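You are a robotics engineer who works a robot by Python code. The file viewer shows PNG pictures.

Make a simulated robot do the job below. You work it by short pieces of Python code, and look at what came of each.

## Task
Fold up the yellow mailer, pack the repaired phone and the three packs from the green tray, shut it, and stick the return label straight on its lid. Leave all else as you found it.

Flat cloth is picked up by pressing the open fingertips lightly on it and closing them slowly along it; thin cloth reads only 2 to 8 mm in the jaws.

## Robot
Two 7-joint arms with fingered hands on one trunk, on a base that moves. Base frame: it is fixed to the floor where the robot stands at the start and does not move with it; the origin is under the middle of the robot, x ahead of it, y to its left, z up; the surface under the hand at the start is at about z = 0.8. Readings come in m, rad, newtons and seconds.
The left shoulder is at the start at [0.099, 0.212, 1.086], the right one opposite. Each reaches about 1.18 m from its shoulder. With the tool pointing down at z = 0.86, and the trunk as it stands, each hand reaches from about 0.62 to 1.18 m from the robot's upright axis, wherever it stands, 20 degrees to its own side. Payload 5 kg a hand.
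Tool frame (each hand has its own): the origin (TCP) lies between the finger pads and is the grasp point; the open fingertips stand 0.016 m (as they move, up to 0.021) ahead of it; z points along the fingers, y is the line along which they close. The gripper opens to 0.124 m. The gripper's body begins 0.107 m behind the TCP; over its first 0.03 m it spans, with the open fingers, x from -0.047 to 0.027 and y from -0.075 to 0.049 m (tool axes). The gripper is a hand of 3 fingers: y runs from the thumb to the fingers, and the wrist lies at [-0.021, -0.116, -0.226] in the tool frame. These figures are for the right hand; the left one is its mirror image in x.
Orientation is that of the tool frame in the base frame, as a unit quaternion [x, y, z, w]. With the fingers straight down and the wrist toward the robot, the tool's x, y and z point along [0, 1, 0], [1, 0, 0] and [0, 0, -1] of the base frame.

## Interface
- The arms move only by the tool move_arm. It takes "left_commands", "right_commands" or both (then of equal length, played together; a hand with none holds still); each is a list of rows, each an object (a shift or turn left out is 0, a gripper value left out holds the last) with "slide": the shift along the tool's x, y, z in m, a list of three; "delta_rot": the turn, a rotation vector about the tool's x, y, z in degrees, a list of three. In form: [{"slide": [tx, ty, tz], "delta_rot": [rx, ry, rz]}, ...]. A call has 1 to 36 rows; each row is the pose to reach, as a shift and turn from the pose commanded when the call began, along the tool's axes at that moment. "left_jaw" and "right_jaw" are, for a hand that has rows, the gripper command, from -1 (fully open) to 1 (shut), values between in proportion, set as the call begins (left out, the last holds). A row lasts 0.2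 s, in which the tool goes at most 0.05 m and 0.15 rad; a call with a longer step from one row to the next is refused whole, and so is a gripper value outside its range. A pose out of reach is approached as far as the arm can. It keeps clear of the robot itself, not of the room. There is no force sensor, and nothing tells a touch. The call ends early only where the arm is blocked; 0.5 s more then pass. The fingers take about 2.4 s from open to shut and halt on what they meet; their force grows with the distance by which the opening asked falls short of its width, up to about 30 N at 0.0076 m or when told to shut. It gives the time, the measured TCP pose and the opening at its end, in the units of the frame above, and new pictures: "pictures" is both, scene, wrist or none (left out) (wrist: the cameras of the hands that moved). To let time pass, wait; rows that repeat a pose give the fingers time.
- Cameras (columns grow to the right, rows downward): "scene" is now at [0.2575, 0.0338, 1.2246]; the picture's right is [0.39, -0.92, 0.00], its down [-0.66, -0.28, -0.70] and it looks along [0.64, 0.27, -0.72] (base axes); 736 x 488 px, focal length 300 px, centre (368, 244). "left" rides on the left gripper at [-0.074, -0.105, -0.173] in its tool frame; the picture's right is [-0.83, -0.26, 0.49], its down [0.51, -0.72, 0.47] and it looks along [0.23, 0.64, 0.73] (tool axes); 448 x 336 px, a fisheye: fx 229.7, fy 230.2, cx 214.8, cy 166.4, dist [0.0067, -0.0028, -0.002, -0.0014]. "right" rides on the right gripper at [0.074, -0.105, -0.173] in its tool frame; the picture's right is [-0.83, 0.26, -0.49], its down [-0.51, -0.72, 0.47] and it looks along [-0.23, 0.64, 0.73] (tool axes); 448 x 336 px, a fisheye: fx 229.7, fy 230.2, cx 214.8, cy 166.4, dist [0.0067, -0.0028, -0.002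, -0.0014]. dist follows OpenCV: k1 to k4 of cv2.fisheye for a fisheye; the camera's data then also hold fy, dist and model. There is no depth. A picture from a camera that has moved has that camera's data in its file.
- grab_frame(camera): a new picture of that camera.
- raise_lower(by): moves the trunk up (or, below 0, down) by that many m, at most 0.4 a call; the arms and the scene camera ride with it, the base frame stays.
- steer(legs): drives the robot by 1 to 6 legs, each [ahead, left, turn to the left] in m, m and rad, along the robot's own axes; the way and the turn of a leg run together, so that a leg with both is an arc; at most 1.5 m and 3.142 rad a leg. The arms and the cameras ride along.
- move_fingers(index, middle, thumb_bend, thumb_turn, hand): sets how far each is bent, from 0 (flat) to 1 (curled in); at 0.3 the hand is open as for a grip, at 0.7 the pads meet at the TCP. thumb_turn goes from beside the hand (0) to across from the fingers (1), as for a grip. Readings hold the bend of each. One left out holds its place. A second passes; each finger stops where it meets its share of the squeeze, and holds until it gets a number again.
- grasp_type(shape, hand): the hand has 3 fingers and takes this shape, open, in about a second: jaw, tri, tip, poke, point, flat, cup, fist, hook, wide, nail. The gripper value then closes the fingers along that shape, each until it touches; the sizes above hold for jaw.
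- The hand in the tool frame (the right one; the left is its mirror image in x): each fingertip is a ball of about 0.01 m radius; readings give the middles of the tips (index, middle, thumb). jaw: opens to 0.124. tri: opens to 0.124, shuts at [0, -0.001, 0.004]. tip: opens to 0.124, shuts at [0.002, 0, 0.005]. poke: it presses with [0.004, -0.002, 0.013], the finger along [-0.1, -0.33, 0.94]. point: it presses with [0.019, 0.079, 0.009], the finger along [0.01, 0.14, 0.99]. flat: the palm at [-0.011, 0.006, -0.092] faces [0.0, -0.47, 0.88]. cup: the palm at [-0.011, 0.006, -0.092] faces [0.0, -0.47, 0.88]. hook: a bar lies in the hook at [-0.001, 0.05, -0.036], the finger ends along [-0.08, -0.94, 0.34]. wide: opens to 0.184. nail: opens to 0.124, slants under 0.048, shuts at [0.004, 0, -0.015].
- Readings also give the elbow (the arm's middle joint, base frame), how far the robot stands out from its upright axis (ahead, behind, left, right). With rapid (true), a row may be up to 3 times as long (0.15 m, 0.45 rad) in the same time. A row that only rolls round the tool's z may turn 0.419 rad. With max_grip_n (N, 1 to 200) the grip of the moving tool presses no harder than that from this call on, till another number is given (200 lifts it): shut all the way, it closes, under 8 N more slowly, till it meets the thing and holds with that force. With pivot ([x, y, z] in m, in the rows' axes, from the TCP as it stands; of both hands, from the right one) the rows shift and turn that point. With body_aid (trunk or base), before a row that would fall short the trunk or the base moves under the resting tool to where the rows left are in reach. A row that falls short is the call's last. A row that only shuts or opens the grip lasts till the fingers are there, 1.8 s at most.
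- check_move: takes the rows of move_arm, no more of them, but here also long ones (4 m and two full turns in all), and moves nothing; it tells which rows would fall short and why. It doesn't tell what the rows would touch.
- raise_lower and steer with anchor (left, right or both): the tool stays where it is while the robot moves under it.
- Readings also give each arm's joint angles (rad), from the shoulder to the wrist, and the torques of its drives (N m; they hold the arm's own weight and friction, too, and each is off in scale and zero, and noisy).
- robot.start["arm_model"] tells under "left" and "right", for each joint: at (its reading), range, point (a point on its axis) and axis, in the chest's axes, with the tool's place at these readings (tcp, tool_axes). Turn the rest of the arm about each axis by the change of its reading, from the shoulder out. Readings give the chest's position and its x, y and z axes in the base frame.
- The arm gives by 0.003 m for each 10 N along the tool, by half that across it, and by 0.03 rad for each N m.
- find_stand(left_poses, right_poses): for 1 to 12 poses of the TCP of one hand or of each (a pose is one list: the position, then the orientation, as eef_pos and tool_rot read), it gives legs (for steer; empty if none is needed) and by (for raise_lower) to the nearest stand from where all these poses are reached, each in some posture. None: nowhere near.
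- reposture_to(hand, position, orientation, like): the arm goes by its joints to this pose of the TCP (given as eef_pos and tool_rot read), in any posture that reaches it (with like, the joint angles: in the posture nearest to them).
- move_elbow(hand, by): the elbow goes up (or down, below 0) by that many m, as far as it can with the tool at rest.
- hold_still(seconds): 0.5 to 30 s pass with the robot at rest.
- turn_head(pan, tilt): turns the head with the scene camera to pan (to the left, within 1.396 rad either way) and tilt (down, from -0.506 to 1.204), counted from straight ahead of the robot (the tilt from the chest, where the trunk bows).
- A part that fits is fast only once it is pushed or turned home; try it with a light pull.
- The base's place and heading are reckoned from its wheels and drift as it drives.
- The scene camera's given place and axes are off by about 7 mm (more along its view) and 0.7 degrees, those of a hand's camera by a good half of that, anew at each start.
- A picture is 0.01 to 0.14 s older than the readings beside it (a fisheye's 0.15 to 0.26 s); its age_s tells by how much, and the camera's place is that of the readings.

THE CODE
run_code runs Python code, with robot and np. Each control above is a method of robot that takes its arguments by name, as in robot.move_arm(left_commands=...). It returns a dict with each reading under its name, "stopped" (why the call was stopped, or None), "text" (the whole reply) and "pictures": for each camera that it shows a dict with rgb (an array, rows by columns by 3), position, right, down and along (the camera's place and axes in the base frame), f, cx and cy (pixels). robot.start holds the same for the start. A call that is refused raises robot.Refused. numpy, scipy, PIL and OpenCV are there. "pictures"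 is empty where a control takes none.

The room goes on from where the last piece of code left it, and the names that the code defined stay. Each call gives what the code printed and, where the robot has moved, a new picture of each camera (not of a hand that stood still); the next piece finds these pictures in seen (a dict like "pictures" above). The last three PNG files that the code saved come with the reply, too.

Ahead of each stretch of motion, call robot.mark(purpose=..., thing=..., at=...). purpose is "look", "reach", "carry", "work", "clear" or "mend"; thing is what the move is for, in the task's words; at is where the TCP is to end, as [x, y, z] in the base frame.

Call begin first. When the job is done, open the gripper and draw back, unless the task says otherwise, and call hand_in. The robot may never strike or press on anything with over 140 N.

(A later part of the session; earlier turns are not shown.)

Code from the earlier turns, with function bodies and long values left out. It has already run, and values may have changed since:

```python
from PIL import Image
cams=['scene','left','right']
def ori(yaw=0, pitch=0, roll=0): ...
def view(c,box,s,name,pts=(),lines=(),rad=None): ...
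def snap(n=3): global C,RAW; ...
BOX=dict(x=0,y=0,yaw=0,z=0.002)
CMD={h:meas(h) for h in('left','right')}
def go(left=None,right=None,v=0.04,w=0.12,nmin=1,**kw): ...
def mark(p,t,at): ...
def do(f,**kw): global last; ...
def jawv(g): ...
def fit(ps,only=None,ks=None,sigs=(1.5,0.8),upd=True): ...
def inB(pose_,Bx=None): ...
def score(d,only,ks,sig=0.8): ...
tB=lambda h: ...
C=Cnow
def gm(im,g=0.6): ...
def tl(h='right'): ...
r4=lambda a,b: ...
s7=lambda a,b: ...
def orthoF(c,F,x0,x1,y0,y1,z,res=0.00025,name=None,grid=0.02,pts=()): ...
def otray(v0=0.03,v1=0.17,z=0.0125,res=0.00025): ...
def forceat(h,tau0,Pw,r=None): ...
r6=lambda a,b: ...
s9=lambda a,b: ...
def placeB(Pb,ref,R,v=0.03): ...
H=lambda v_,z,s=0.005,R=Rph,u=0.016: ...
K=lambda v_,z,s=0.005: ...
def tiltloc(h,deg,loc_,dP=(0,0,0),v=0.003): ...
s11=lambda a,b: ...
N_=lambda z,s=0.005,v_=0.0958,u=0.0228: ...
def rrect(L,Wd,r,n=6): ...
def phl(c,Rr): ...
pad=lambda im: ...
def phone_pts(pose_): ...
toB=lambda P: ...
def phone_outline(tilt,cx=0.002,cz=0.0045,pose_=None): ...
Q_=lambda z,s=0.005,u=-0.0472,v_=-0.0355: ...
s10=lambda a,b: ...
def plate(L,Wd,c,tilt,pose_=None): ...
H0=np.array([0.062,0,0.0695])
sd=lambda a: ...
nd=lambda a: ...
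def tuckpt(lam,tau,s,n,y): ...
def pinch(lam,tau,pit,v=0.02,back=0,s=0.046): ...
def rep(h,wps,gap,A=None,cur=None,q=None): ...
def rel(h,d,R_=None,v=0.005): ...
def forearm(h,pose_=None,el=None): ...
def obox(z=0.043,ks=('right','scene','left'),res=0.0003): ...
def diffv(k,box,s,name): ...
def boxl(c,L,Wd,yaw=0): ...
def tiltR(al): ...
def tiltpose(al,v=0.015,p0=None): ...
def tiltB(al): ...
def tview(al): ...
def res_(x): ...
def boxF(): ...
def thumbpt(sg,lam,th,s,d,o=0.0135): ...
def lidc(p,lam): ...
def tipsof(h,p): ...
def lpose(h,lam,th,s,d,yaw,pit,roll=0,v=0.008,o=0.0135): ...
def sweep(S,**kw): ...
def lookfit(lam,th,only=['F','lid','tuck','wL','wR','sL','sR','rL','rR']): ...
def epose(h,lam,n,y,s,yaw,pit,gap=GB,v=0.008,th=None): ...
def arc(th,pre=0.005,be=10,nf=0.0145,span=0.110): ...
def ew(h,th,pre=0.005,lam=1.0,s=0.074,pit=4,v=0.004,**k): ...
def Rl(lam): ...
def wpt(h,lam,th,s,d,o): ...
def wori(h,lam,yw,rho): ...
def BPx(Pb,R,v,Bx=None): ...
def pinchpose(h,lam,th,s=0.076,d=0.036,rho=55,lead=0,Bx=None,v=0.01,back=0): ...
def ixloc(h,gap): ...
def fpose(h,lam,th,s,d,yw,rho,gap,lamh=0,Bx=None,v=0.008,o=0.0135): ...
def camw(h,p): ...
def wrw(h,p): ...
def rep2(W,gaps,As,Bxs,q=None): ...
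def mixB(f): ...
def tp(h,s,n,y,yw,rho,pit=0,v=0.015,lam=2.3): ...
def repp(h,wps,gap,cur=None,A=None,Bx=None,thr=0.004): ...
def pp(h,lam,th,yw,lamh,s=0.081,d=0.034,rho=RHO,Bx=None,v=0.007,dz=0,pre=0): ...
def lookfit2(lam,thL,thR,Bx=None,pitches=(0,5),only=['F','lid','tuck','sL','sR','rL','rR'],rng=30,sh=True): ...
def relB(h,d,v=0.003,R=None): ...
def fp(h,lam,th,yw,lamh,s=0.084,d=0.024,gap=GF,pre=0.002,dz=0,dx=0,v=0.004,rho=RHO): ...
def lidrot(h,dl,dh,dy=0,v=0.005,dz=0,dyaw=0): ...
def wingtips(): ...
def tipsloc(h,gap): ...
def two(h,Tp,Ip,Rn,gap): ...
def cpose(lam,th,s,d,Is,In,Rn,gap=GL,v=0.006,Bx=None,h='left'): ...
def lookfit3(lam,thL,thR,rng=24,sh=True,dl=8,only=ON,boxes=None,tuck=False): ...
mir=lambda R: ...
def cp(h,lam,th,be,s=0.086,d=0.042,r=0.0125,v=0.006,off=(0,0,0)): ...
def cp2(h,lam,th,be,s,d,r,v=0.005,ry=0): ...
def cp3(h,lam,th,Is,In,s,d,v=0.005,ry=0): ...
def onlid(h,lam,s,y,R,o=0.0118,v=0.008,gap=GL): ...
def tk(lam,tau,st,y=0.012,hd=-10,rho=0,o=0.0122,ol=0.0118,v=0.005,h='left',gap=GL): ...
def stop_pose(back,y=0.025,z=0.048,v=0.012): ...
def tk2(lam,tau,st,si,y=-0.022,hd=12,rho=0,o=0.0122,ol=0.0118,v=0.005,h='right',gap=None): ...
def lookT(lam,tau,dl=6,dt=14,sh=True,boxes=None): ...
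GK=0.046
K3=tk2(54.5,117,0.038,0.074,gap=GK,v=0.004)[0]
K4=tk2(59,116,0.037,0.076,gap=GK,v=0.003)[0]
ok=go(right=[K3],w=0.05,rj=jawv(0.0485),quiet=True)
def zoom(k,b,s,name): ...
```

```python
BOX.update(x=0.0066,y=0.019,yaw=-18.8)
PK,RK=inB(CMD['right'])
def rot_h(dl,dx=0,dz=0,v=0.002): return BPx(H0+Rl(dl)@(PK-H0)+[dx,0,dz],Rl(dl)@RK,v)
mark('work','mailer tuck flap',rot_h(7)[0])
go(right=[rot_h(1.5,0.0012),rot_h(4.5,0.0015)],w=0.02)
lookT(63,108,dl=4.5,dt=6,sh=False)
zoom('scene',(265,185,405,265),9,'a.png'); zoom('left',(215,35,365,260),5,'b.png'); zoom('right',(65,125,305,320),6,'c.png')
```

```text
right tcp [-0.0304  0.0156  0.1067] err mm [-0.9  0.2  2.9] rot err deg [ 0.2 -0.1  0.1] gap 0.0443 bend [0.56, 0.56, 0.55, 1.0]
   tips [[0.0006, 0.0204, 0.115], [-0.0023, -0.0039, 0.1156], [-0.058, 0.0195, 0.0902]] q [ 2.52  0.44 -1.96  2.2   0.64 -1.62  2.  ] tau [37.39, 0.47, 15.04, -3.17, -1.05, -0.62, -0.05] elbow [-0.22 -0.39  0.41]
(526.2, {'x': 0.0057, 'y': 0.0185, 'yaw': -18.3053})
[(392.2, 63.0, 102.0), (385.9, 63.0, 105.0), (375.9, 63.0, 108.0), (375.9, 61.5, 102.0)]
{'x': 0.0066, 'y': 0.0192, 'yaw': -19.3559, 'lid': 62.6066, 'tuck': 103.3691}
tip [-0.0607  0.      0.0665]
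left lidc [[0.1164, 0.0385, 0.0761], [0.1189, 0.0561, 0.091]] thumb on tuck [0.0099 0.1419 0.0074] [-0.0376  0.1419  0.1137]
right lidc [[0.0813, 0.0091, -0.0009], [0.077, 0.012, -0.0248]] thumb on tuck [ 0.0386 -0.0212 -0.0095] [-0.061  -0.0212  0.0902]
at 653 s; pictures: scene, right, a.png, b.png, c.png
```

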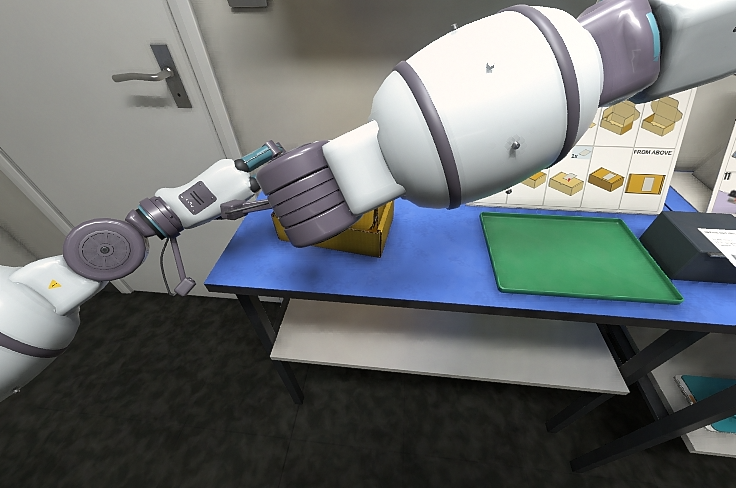

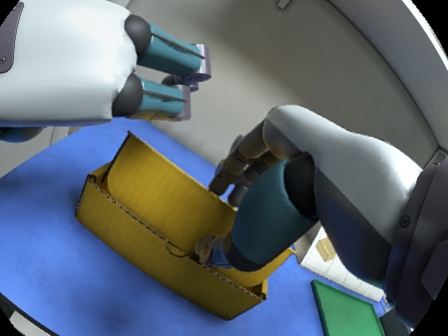

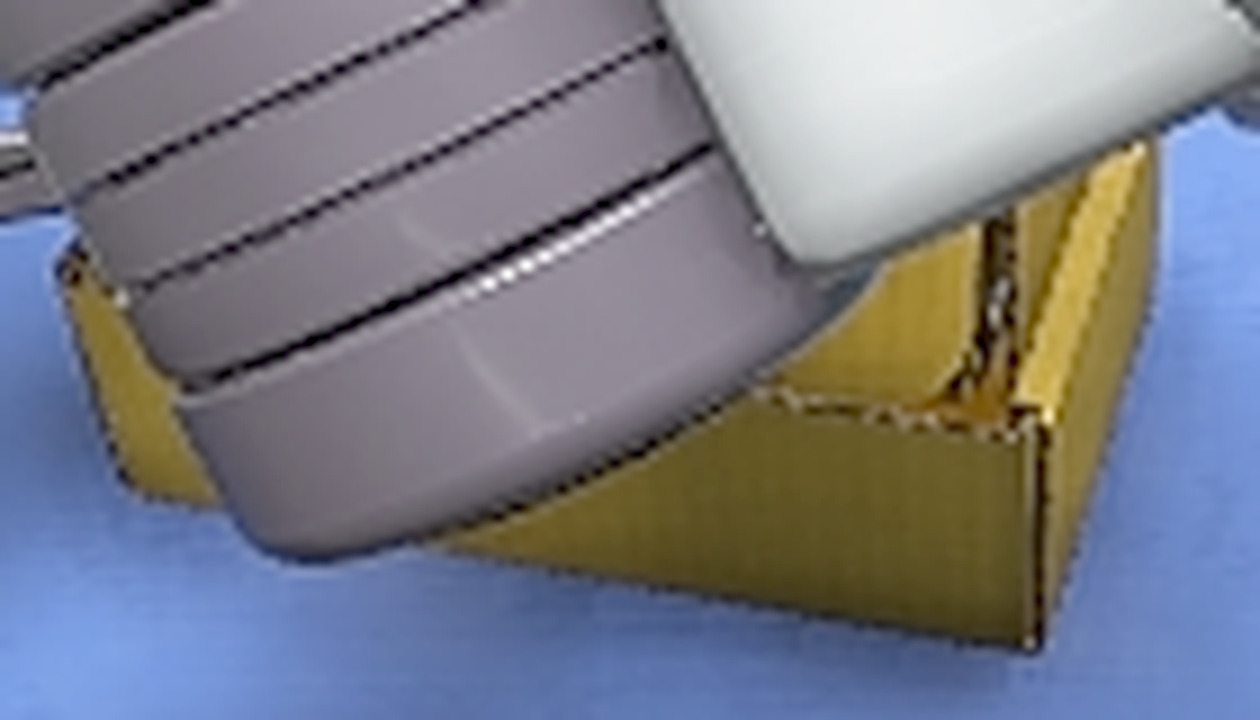

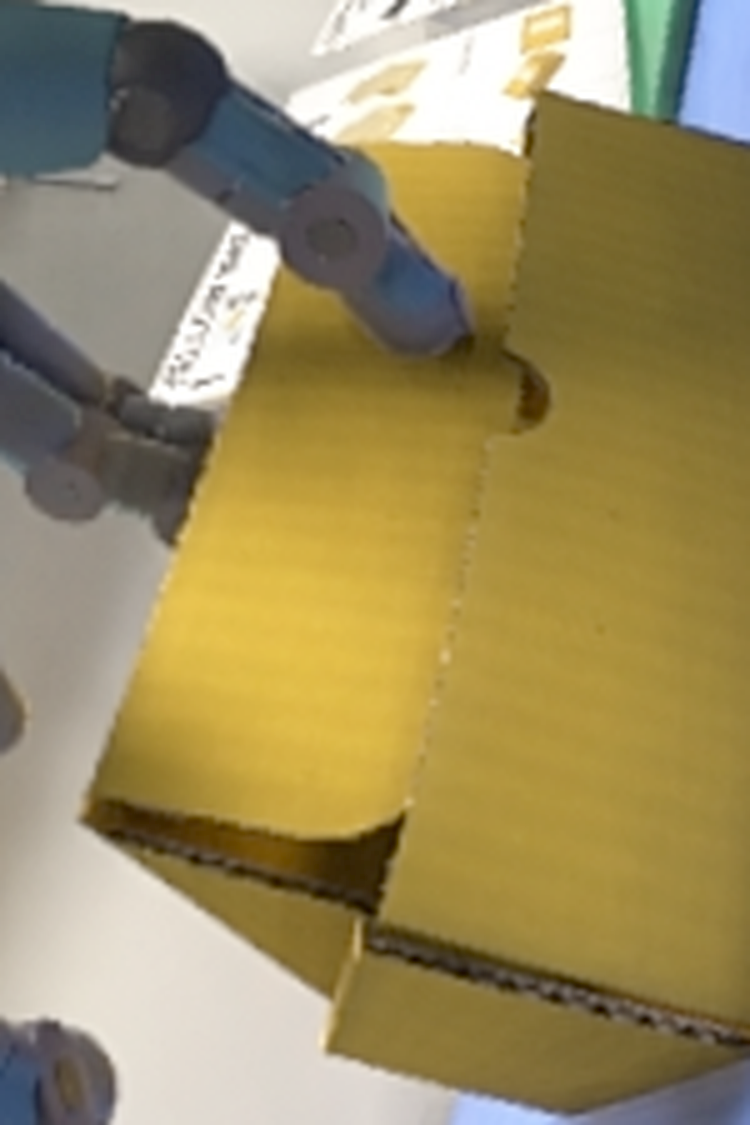

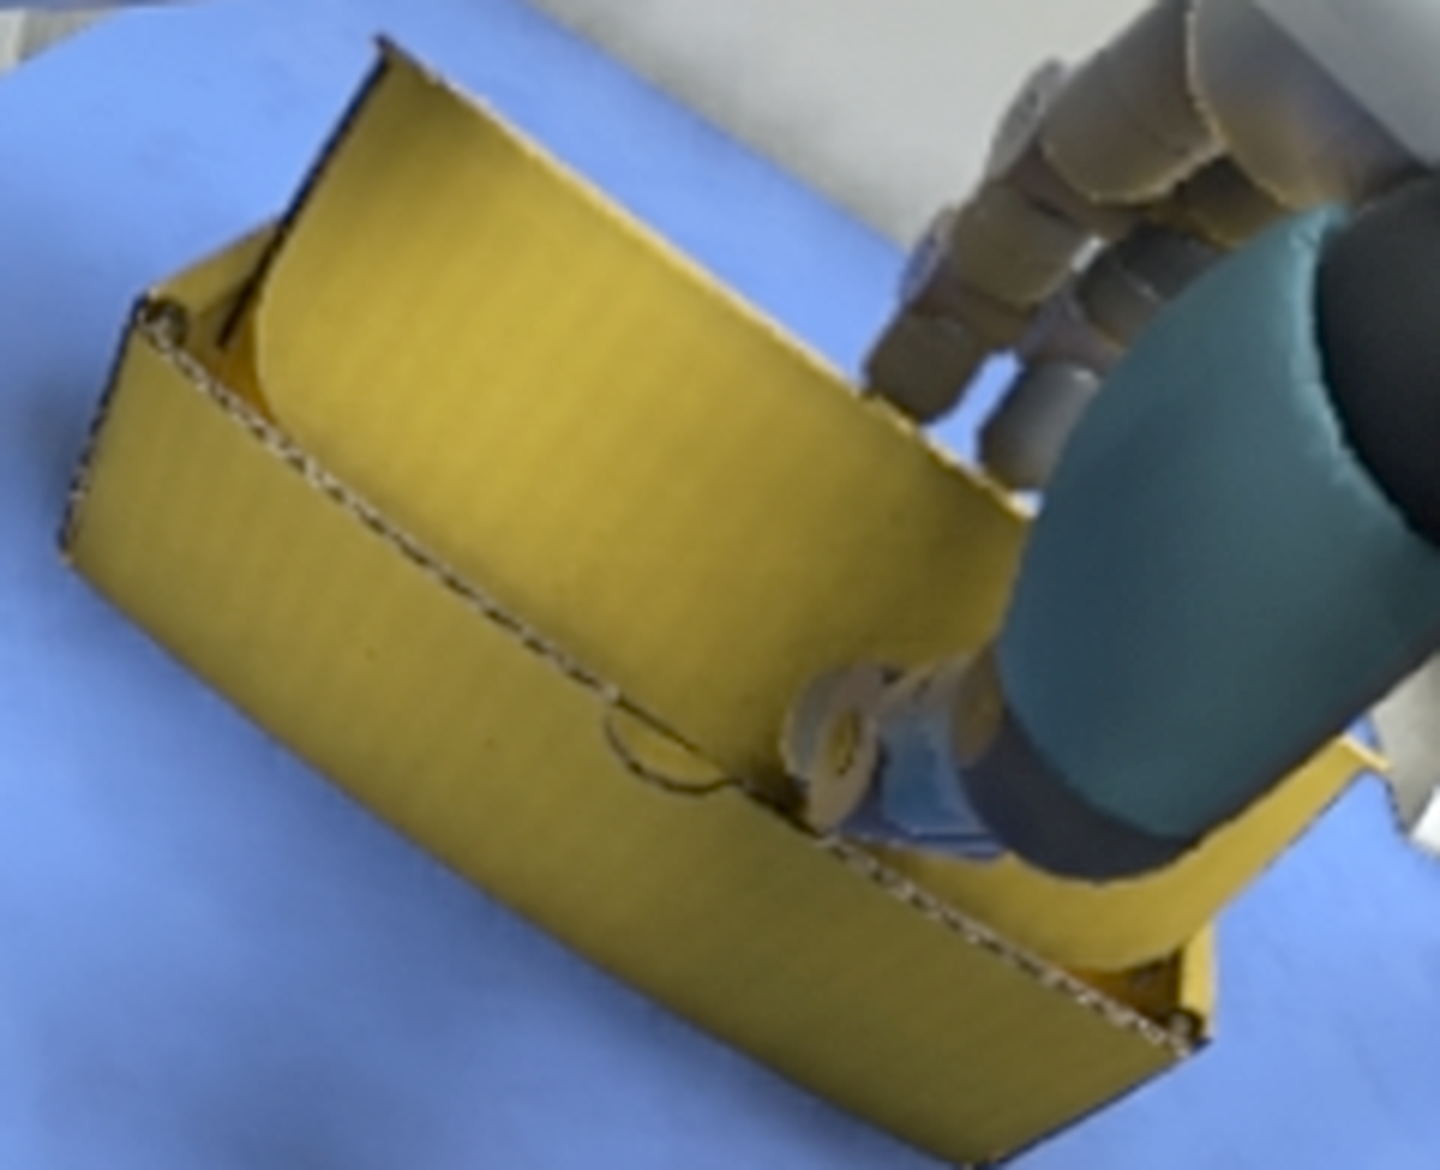

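```python
ok=go(right=[rot_h(7.0,0.001)],w=0.02,quiet=True)
do('move_fingers',hand='right',thumb_bend=0.42)
LR=tl('right'); print(LR,tB('right'))
def press(lam,s,pit,o=0.0112,y=-0.001,hd=10,v=0.005):
    R=ori(hd,pit,0); n=nd(lam); P=H0+s*sd(lam)+o*n+[0,y,0]-R@LR[0]; m=(P+R@LR[1]-H0)@n
    if m<o: P=P+(o-m)*n
    return BPx(P,R,v)
PW=[press(71,0.082,24),press(78,0.083,19),press(85,0.084,14),press(91,0.085,11,v=0.003)]
for p in PW:
    P,R=inB(p[:2]); print([(P+R@t).round(4).tolist() for t in LR])
mark('work','mailer lid',PW[-1][0])
go(right=PW,w=0.05)
lookT(88,91,dl=6,dt=3,sh=False)
zoom('scene',(245,165,425,275),7,'a.png'); zoom('left',(215,35,365,270),5,'b.png'); zoom('right',(35,85,335,336),5,'c.png')
```

```text
[[ 0.0094  0.0314  0.005 ]
 [-0.0156  0.0312  0.0053]
 [-0.003  -0.052   0.004 ]] [[-0.0076  0.0003  0.1109]
 [-0.0029 -0.0243  0.111 ]
 [-0.0779 -0.0267  0.0728]]
[[-0.0119, -0.001, 0.1068], [-0.0076, -0.0256, 0.1064], [-0.0852, -0.0265, 0.0738]]
[[-0.0169, -0.001, 0.0977], [-0.0126, -0.0256, 0.0974], [-0.0927, -0.027, 0.0715]]
[[-0.0207, -0.001, 0.088], [-0.0165, -0.0256, 0.0876], [-0.0985, -0.0273, 0.0688]]
[[-0.0232, -0.001, 0.0796], [-0.019, -0.0256, 0.0793], [-0.1018, -0.0275, 0.0647]]
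right tcp [-0.0486  0.0211  0.0811] err mm [-0.1 -0.7  2.6] rot err deg [-0.2 -0.3  0. ] gap 0.0687 bend [0.56, 0.55, 0.45, 1.0]
   tips [[-0.0159, 0.0241, 0.0829], [-0.0186, 0.0003, 0.0831], [-0.0986, 0.0262, 0.067]] q [ 2.48  0.46 -1.88  2.14  0.87 -1.54  1.93] tau [37.05, 1.21, 14.6, -2.31, -0.34, -0.17, -0.06] elbow [-0.22 -0.4   0.4 ]
(599.0, {'x': 0.0016, 'y': 0.0194, 'yaw': -18.4513})
[(470.1, 89.5, 88.0), (467.3, 89.5, 91.0), (463.0, 89.5, 94.0), (390.8, 88.0, 88.0)]
{'x': 0.0023, 'y': 0.0194, 'yaw': -18.4865, 'lid': 89.2546, 'tuck': 89.4131}
tip [-0.0609  0.      0.0111]
left lidc [[0.0811, 0.0865, 0.0779], [0.0754, 0.1033, 0.0927]] thumb on tuck [-0.0418  0.1439  0.0235] [-0.0311  0.1439  0.1136]
right lidc [[0.0809, 0.0123, -0.0013], [0.0759, 0.0126, -0.0248]] thumb on tuck [ 0.0069 -0.0255 -0.0418] [-0.0978 -0.0255  0.067 ]
at 657 s; pictures: scene, right, a.png, b.png, c.png
```

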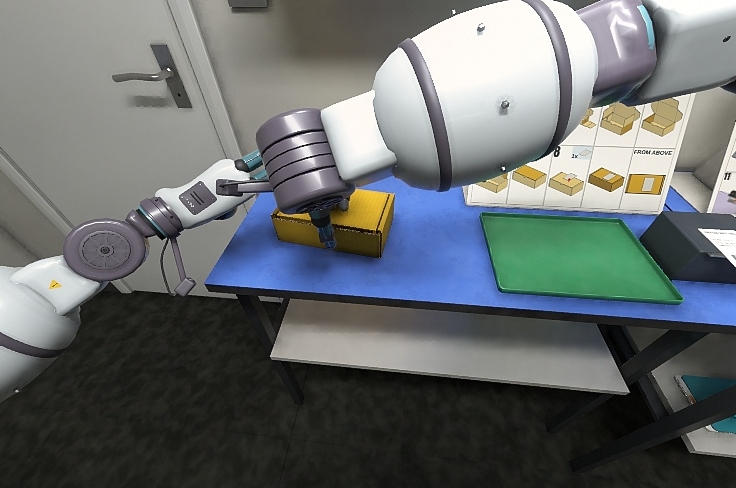

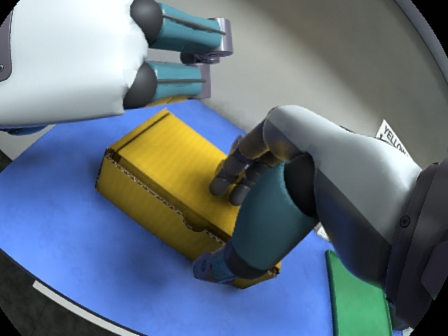

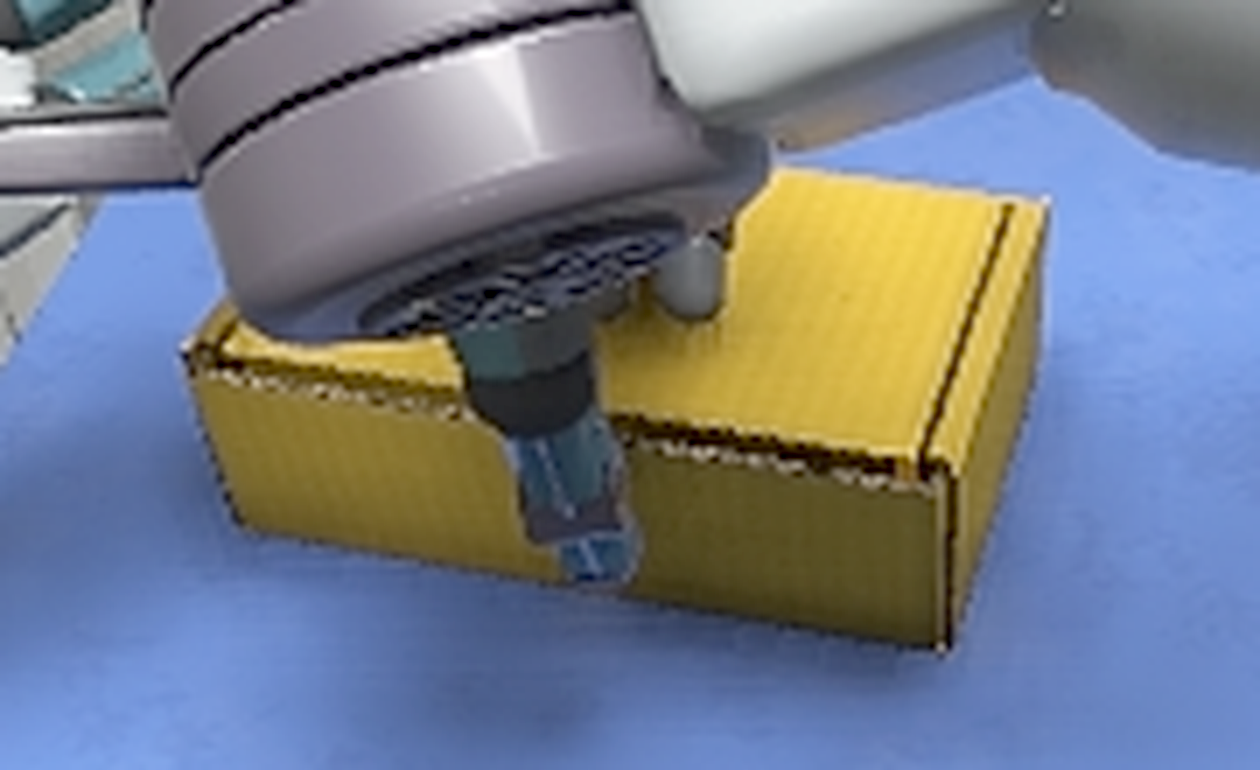

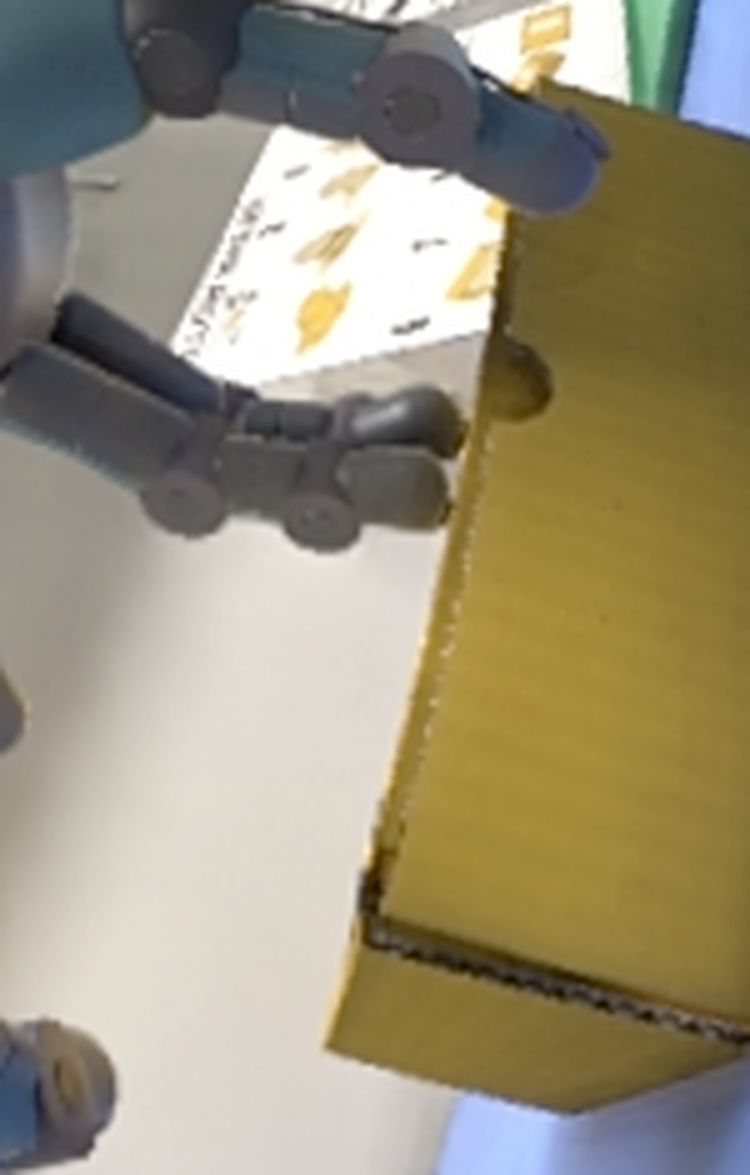

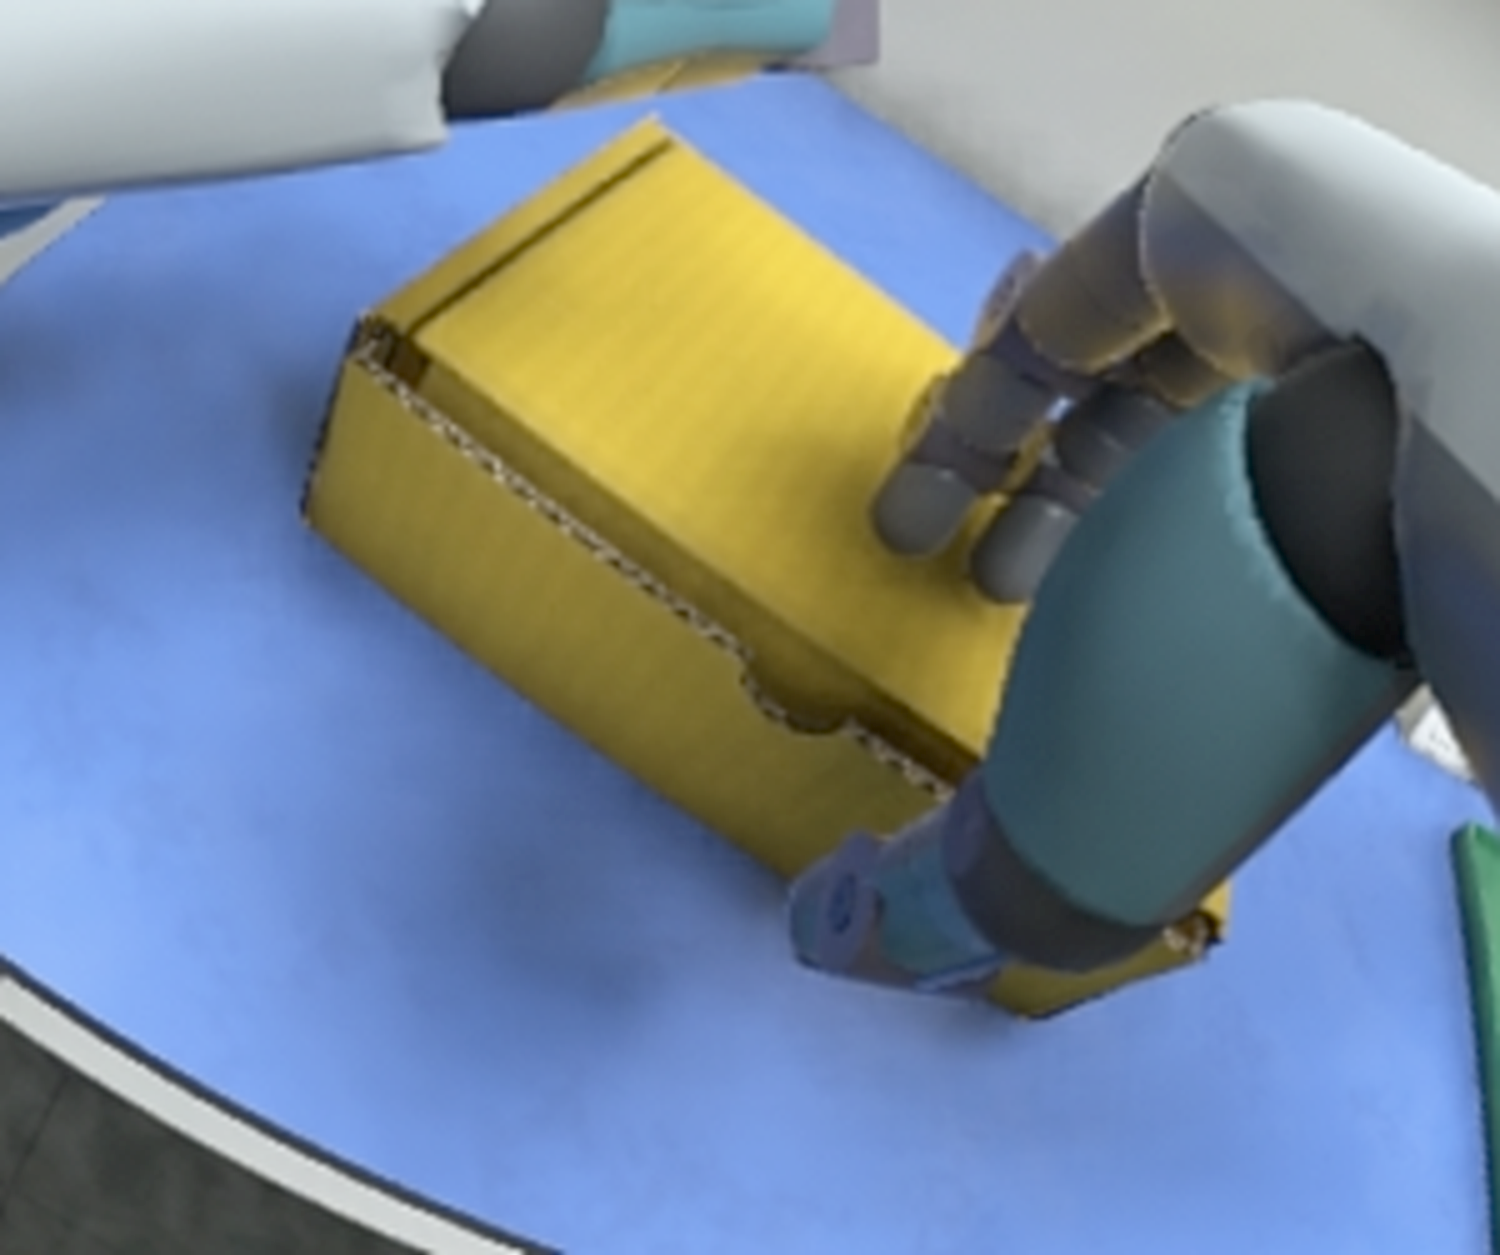

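```python
BOX.update(x=0.002,y=0.0194,yaw=-18.5)
go(right=[relB('right',[0,0,-0.0045],0.0015)])
lookT(91,90,dl=3,dt=0,sh=False)
zoom('scene',(245,165,425,275),7,'a.png'); zoom('left',(215,35,365,270),5,'b.png'); zoom('right',(35,85,335,336),5,'c.png')
```

```text
right tcp [-0.0492  0.0212  0.0777] err mm [-0.7 -0.6  3.7] rot err deg [-0.2 -0.3  0. ] gap 0.0687 bend [0.56, 0.56, 0.45, 1.0]
   tips [[-0.0165, 0.0243, 0.0795], [-0.0199, -0.0001, 0.0793], [-0.0992, 0.0263, 0.0636]] q [ 2.48  0.46 -1.89  2.14  0.87 -1.54  1.93] tau [35.2, 0.0, 13.75, -1.6, -0.01, 0.02, -0.1] elbow [-0.21 -0.4   0.4 ]
(601.4, {'x': 0.0035, 'y': 0.0193, 'yaw': -18.3623})
[(374.0, 91.0, 90.0), (358.9, 92.5, 90.0), (341.0, 89.5, 90.0), (312.6, 94.0, 90.0)]
{'x': 0.0031, 'y': 0.0196, 'yaw': -18.2759, 'lid': 91.5985, 'tuck': 90.6479}
tip [-0.0571  0.      0.0061]
left lidc [[0.0781, 0.0897, 0.0773], [0.0716, 0.1063, 0.0921]] thumb on tuck [-0.045   0.1434  0.026 ] [-0.0313  0.1434  0.1135]
right lidc [[0.0817, 0.0123, -0.0017], [0.0774, 0.012, -0.0259]] thumb on tuck [ 0.0029 -0.0257 -0.0435] [-0.0992 -0.0257  0.0636]
at 658 s; pictures: scene, right, a.png, b.png, c.png
```

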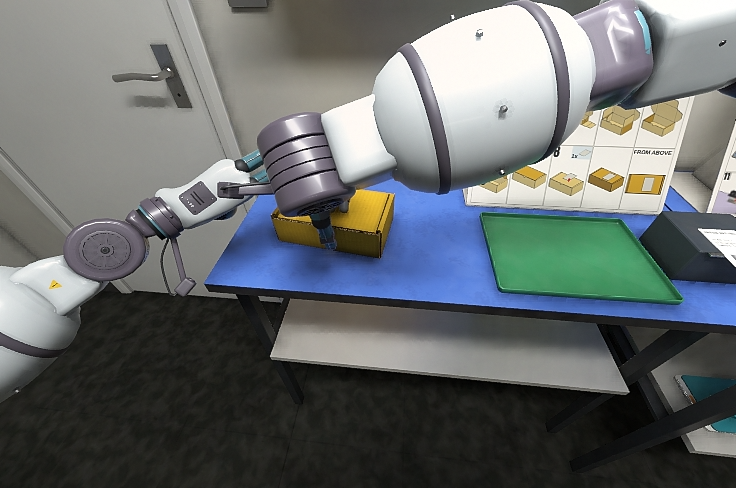

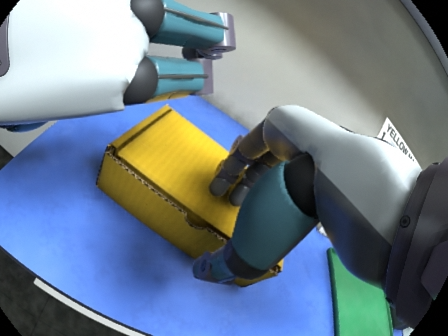

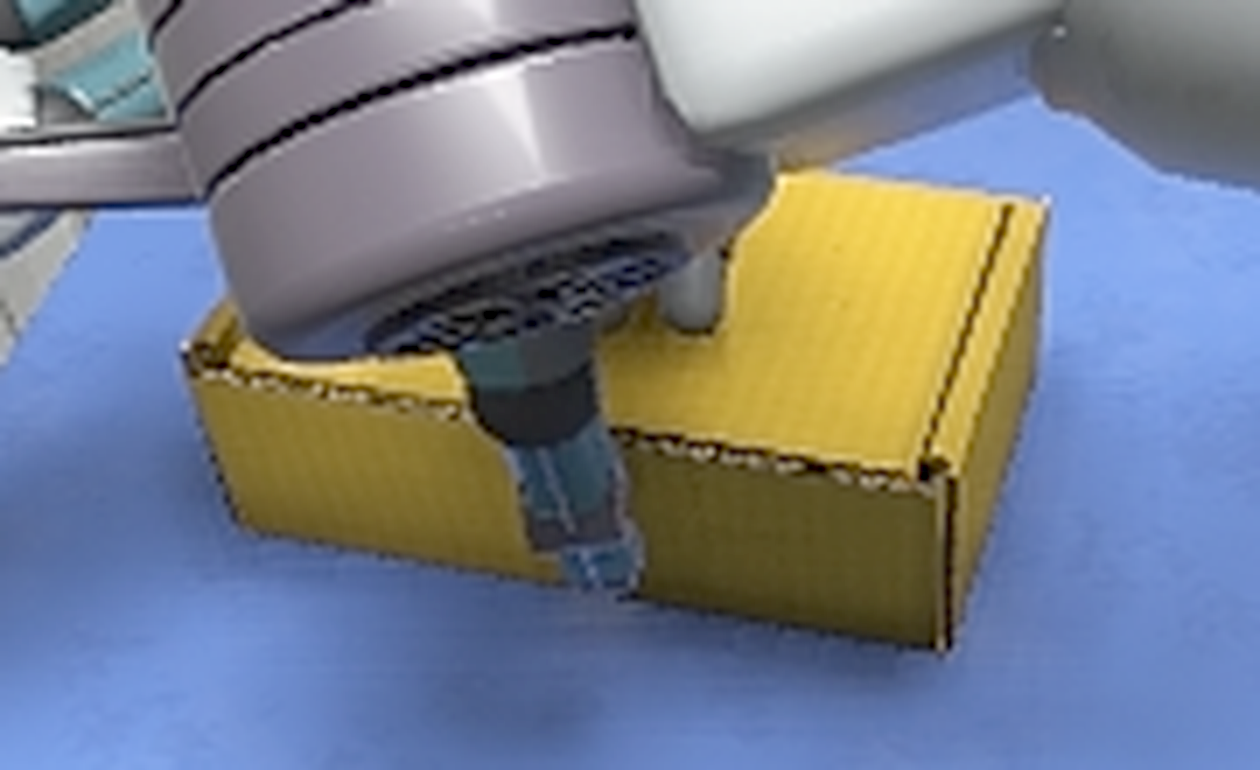

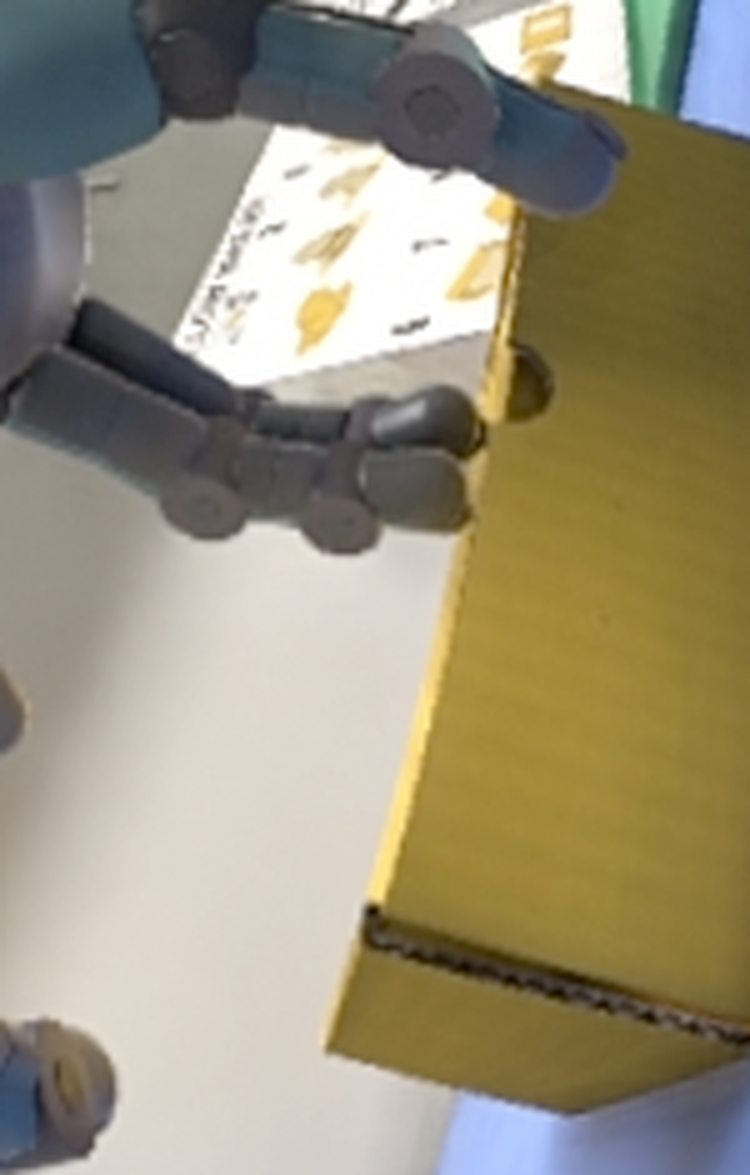

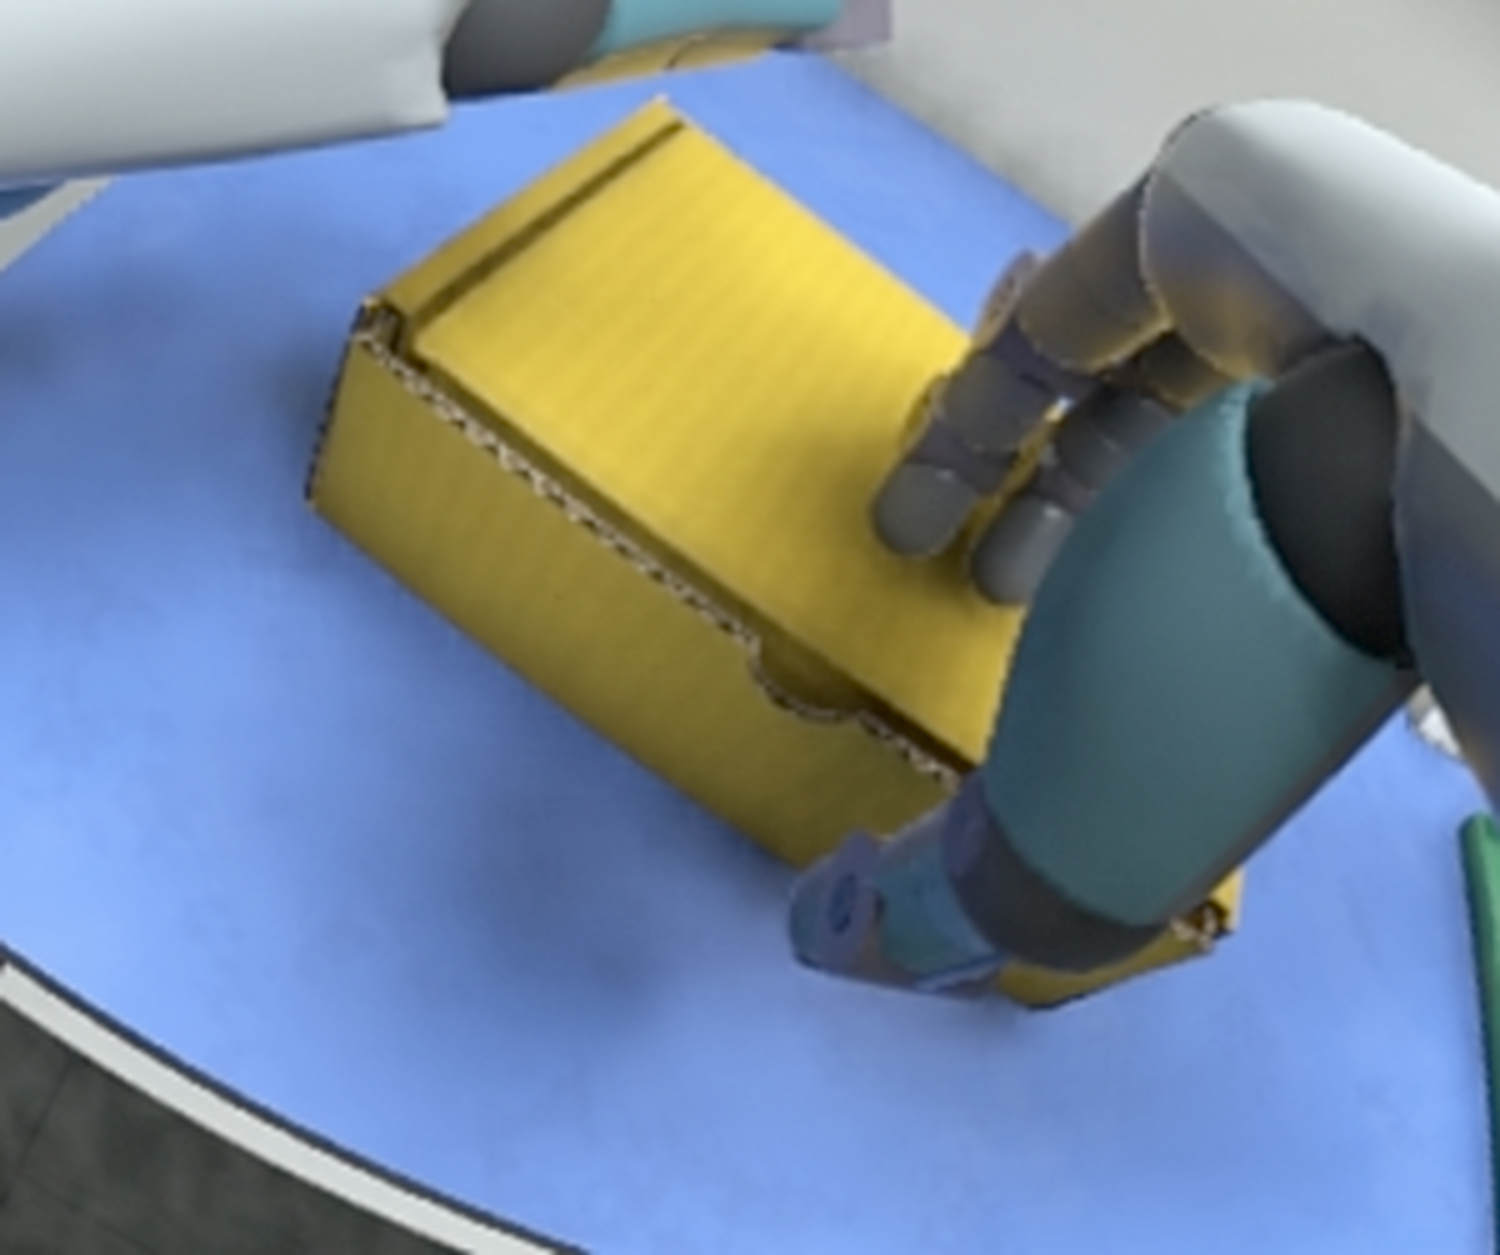

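```python
w_=relB('right',[0,0,0.032],0.008)
mark('clear','mailer lid',w_[0])
go(right=[relB('right',[0,0,0.008],0.003),w_])
lookT(87,90,dl=9,dt=0,sh=False)
zoom('scene',(245,165,425,275),7,'a.png'); zoom('left',(215,35,365,270),5,'b.png'); zoom('right',(35,85,335,336),5,'c.png')
```

```text
right tcp [-0.0491  0.022   0.1077] err mm [-0.6  0.1  1.7] rot err deg [-0.1 -0.1 -0. ] gap 0.0703 bend [0.56, 0.56, 0.44, 1.0]
   tips [[-0.0164, 0.025, 0.1093], [-0.0203, 0.0017, 0.1085], [-0.0996, 0.0275, 0.0933]] q [ 2.52  0.47 -1.86  2.14  0.93 -1.55  1.9 ] tau [39.65, -0.14, 16.27, -4.55, -1.28, -0.41, 0.07] elbow [-0.22 -0.4   0.41]
(633.1, {'x': 0.0036, 'y': 0.0193, 'yaw': -18.3318})
[(458.6, 91.5, 90.0), (410.5, 90.0, 90.0), (388.1, 93.0, 90.0), (332.5, 94.5, 90.0)]
{'x': 0.0031, 'y': 0.0194, 'yaw': -18.359, 'lid': 91.4648, 'tuck': 90.4398}
tip [-0.0575  0.      0.0064]
left lidc [[0.0784, 0.0894, 0.0775], [0.0719, 0.1061, 0.0923]] thumb on tuck [-0.0448  0.1435  0.0255] [-0.0315  0.1435  0.1134]
right lidc [[0.0812, 0.0419, -0.0008], [0.0777, 0.041, -0.0242]] thumb on tuck [-0.0264 -0.0247 -0.0435] [-0.1    -0.0247  0.0933]
at 659 s; pictures: scene, right, a.png, b.png, c.png
```

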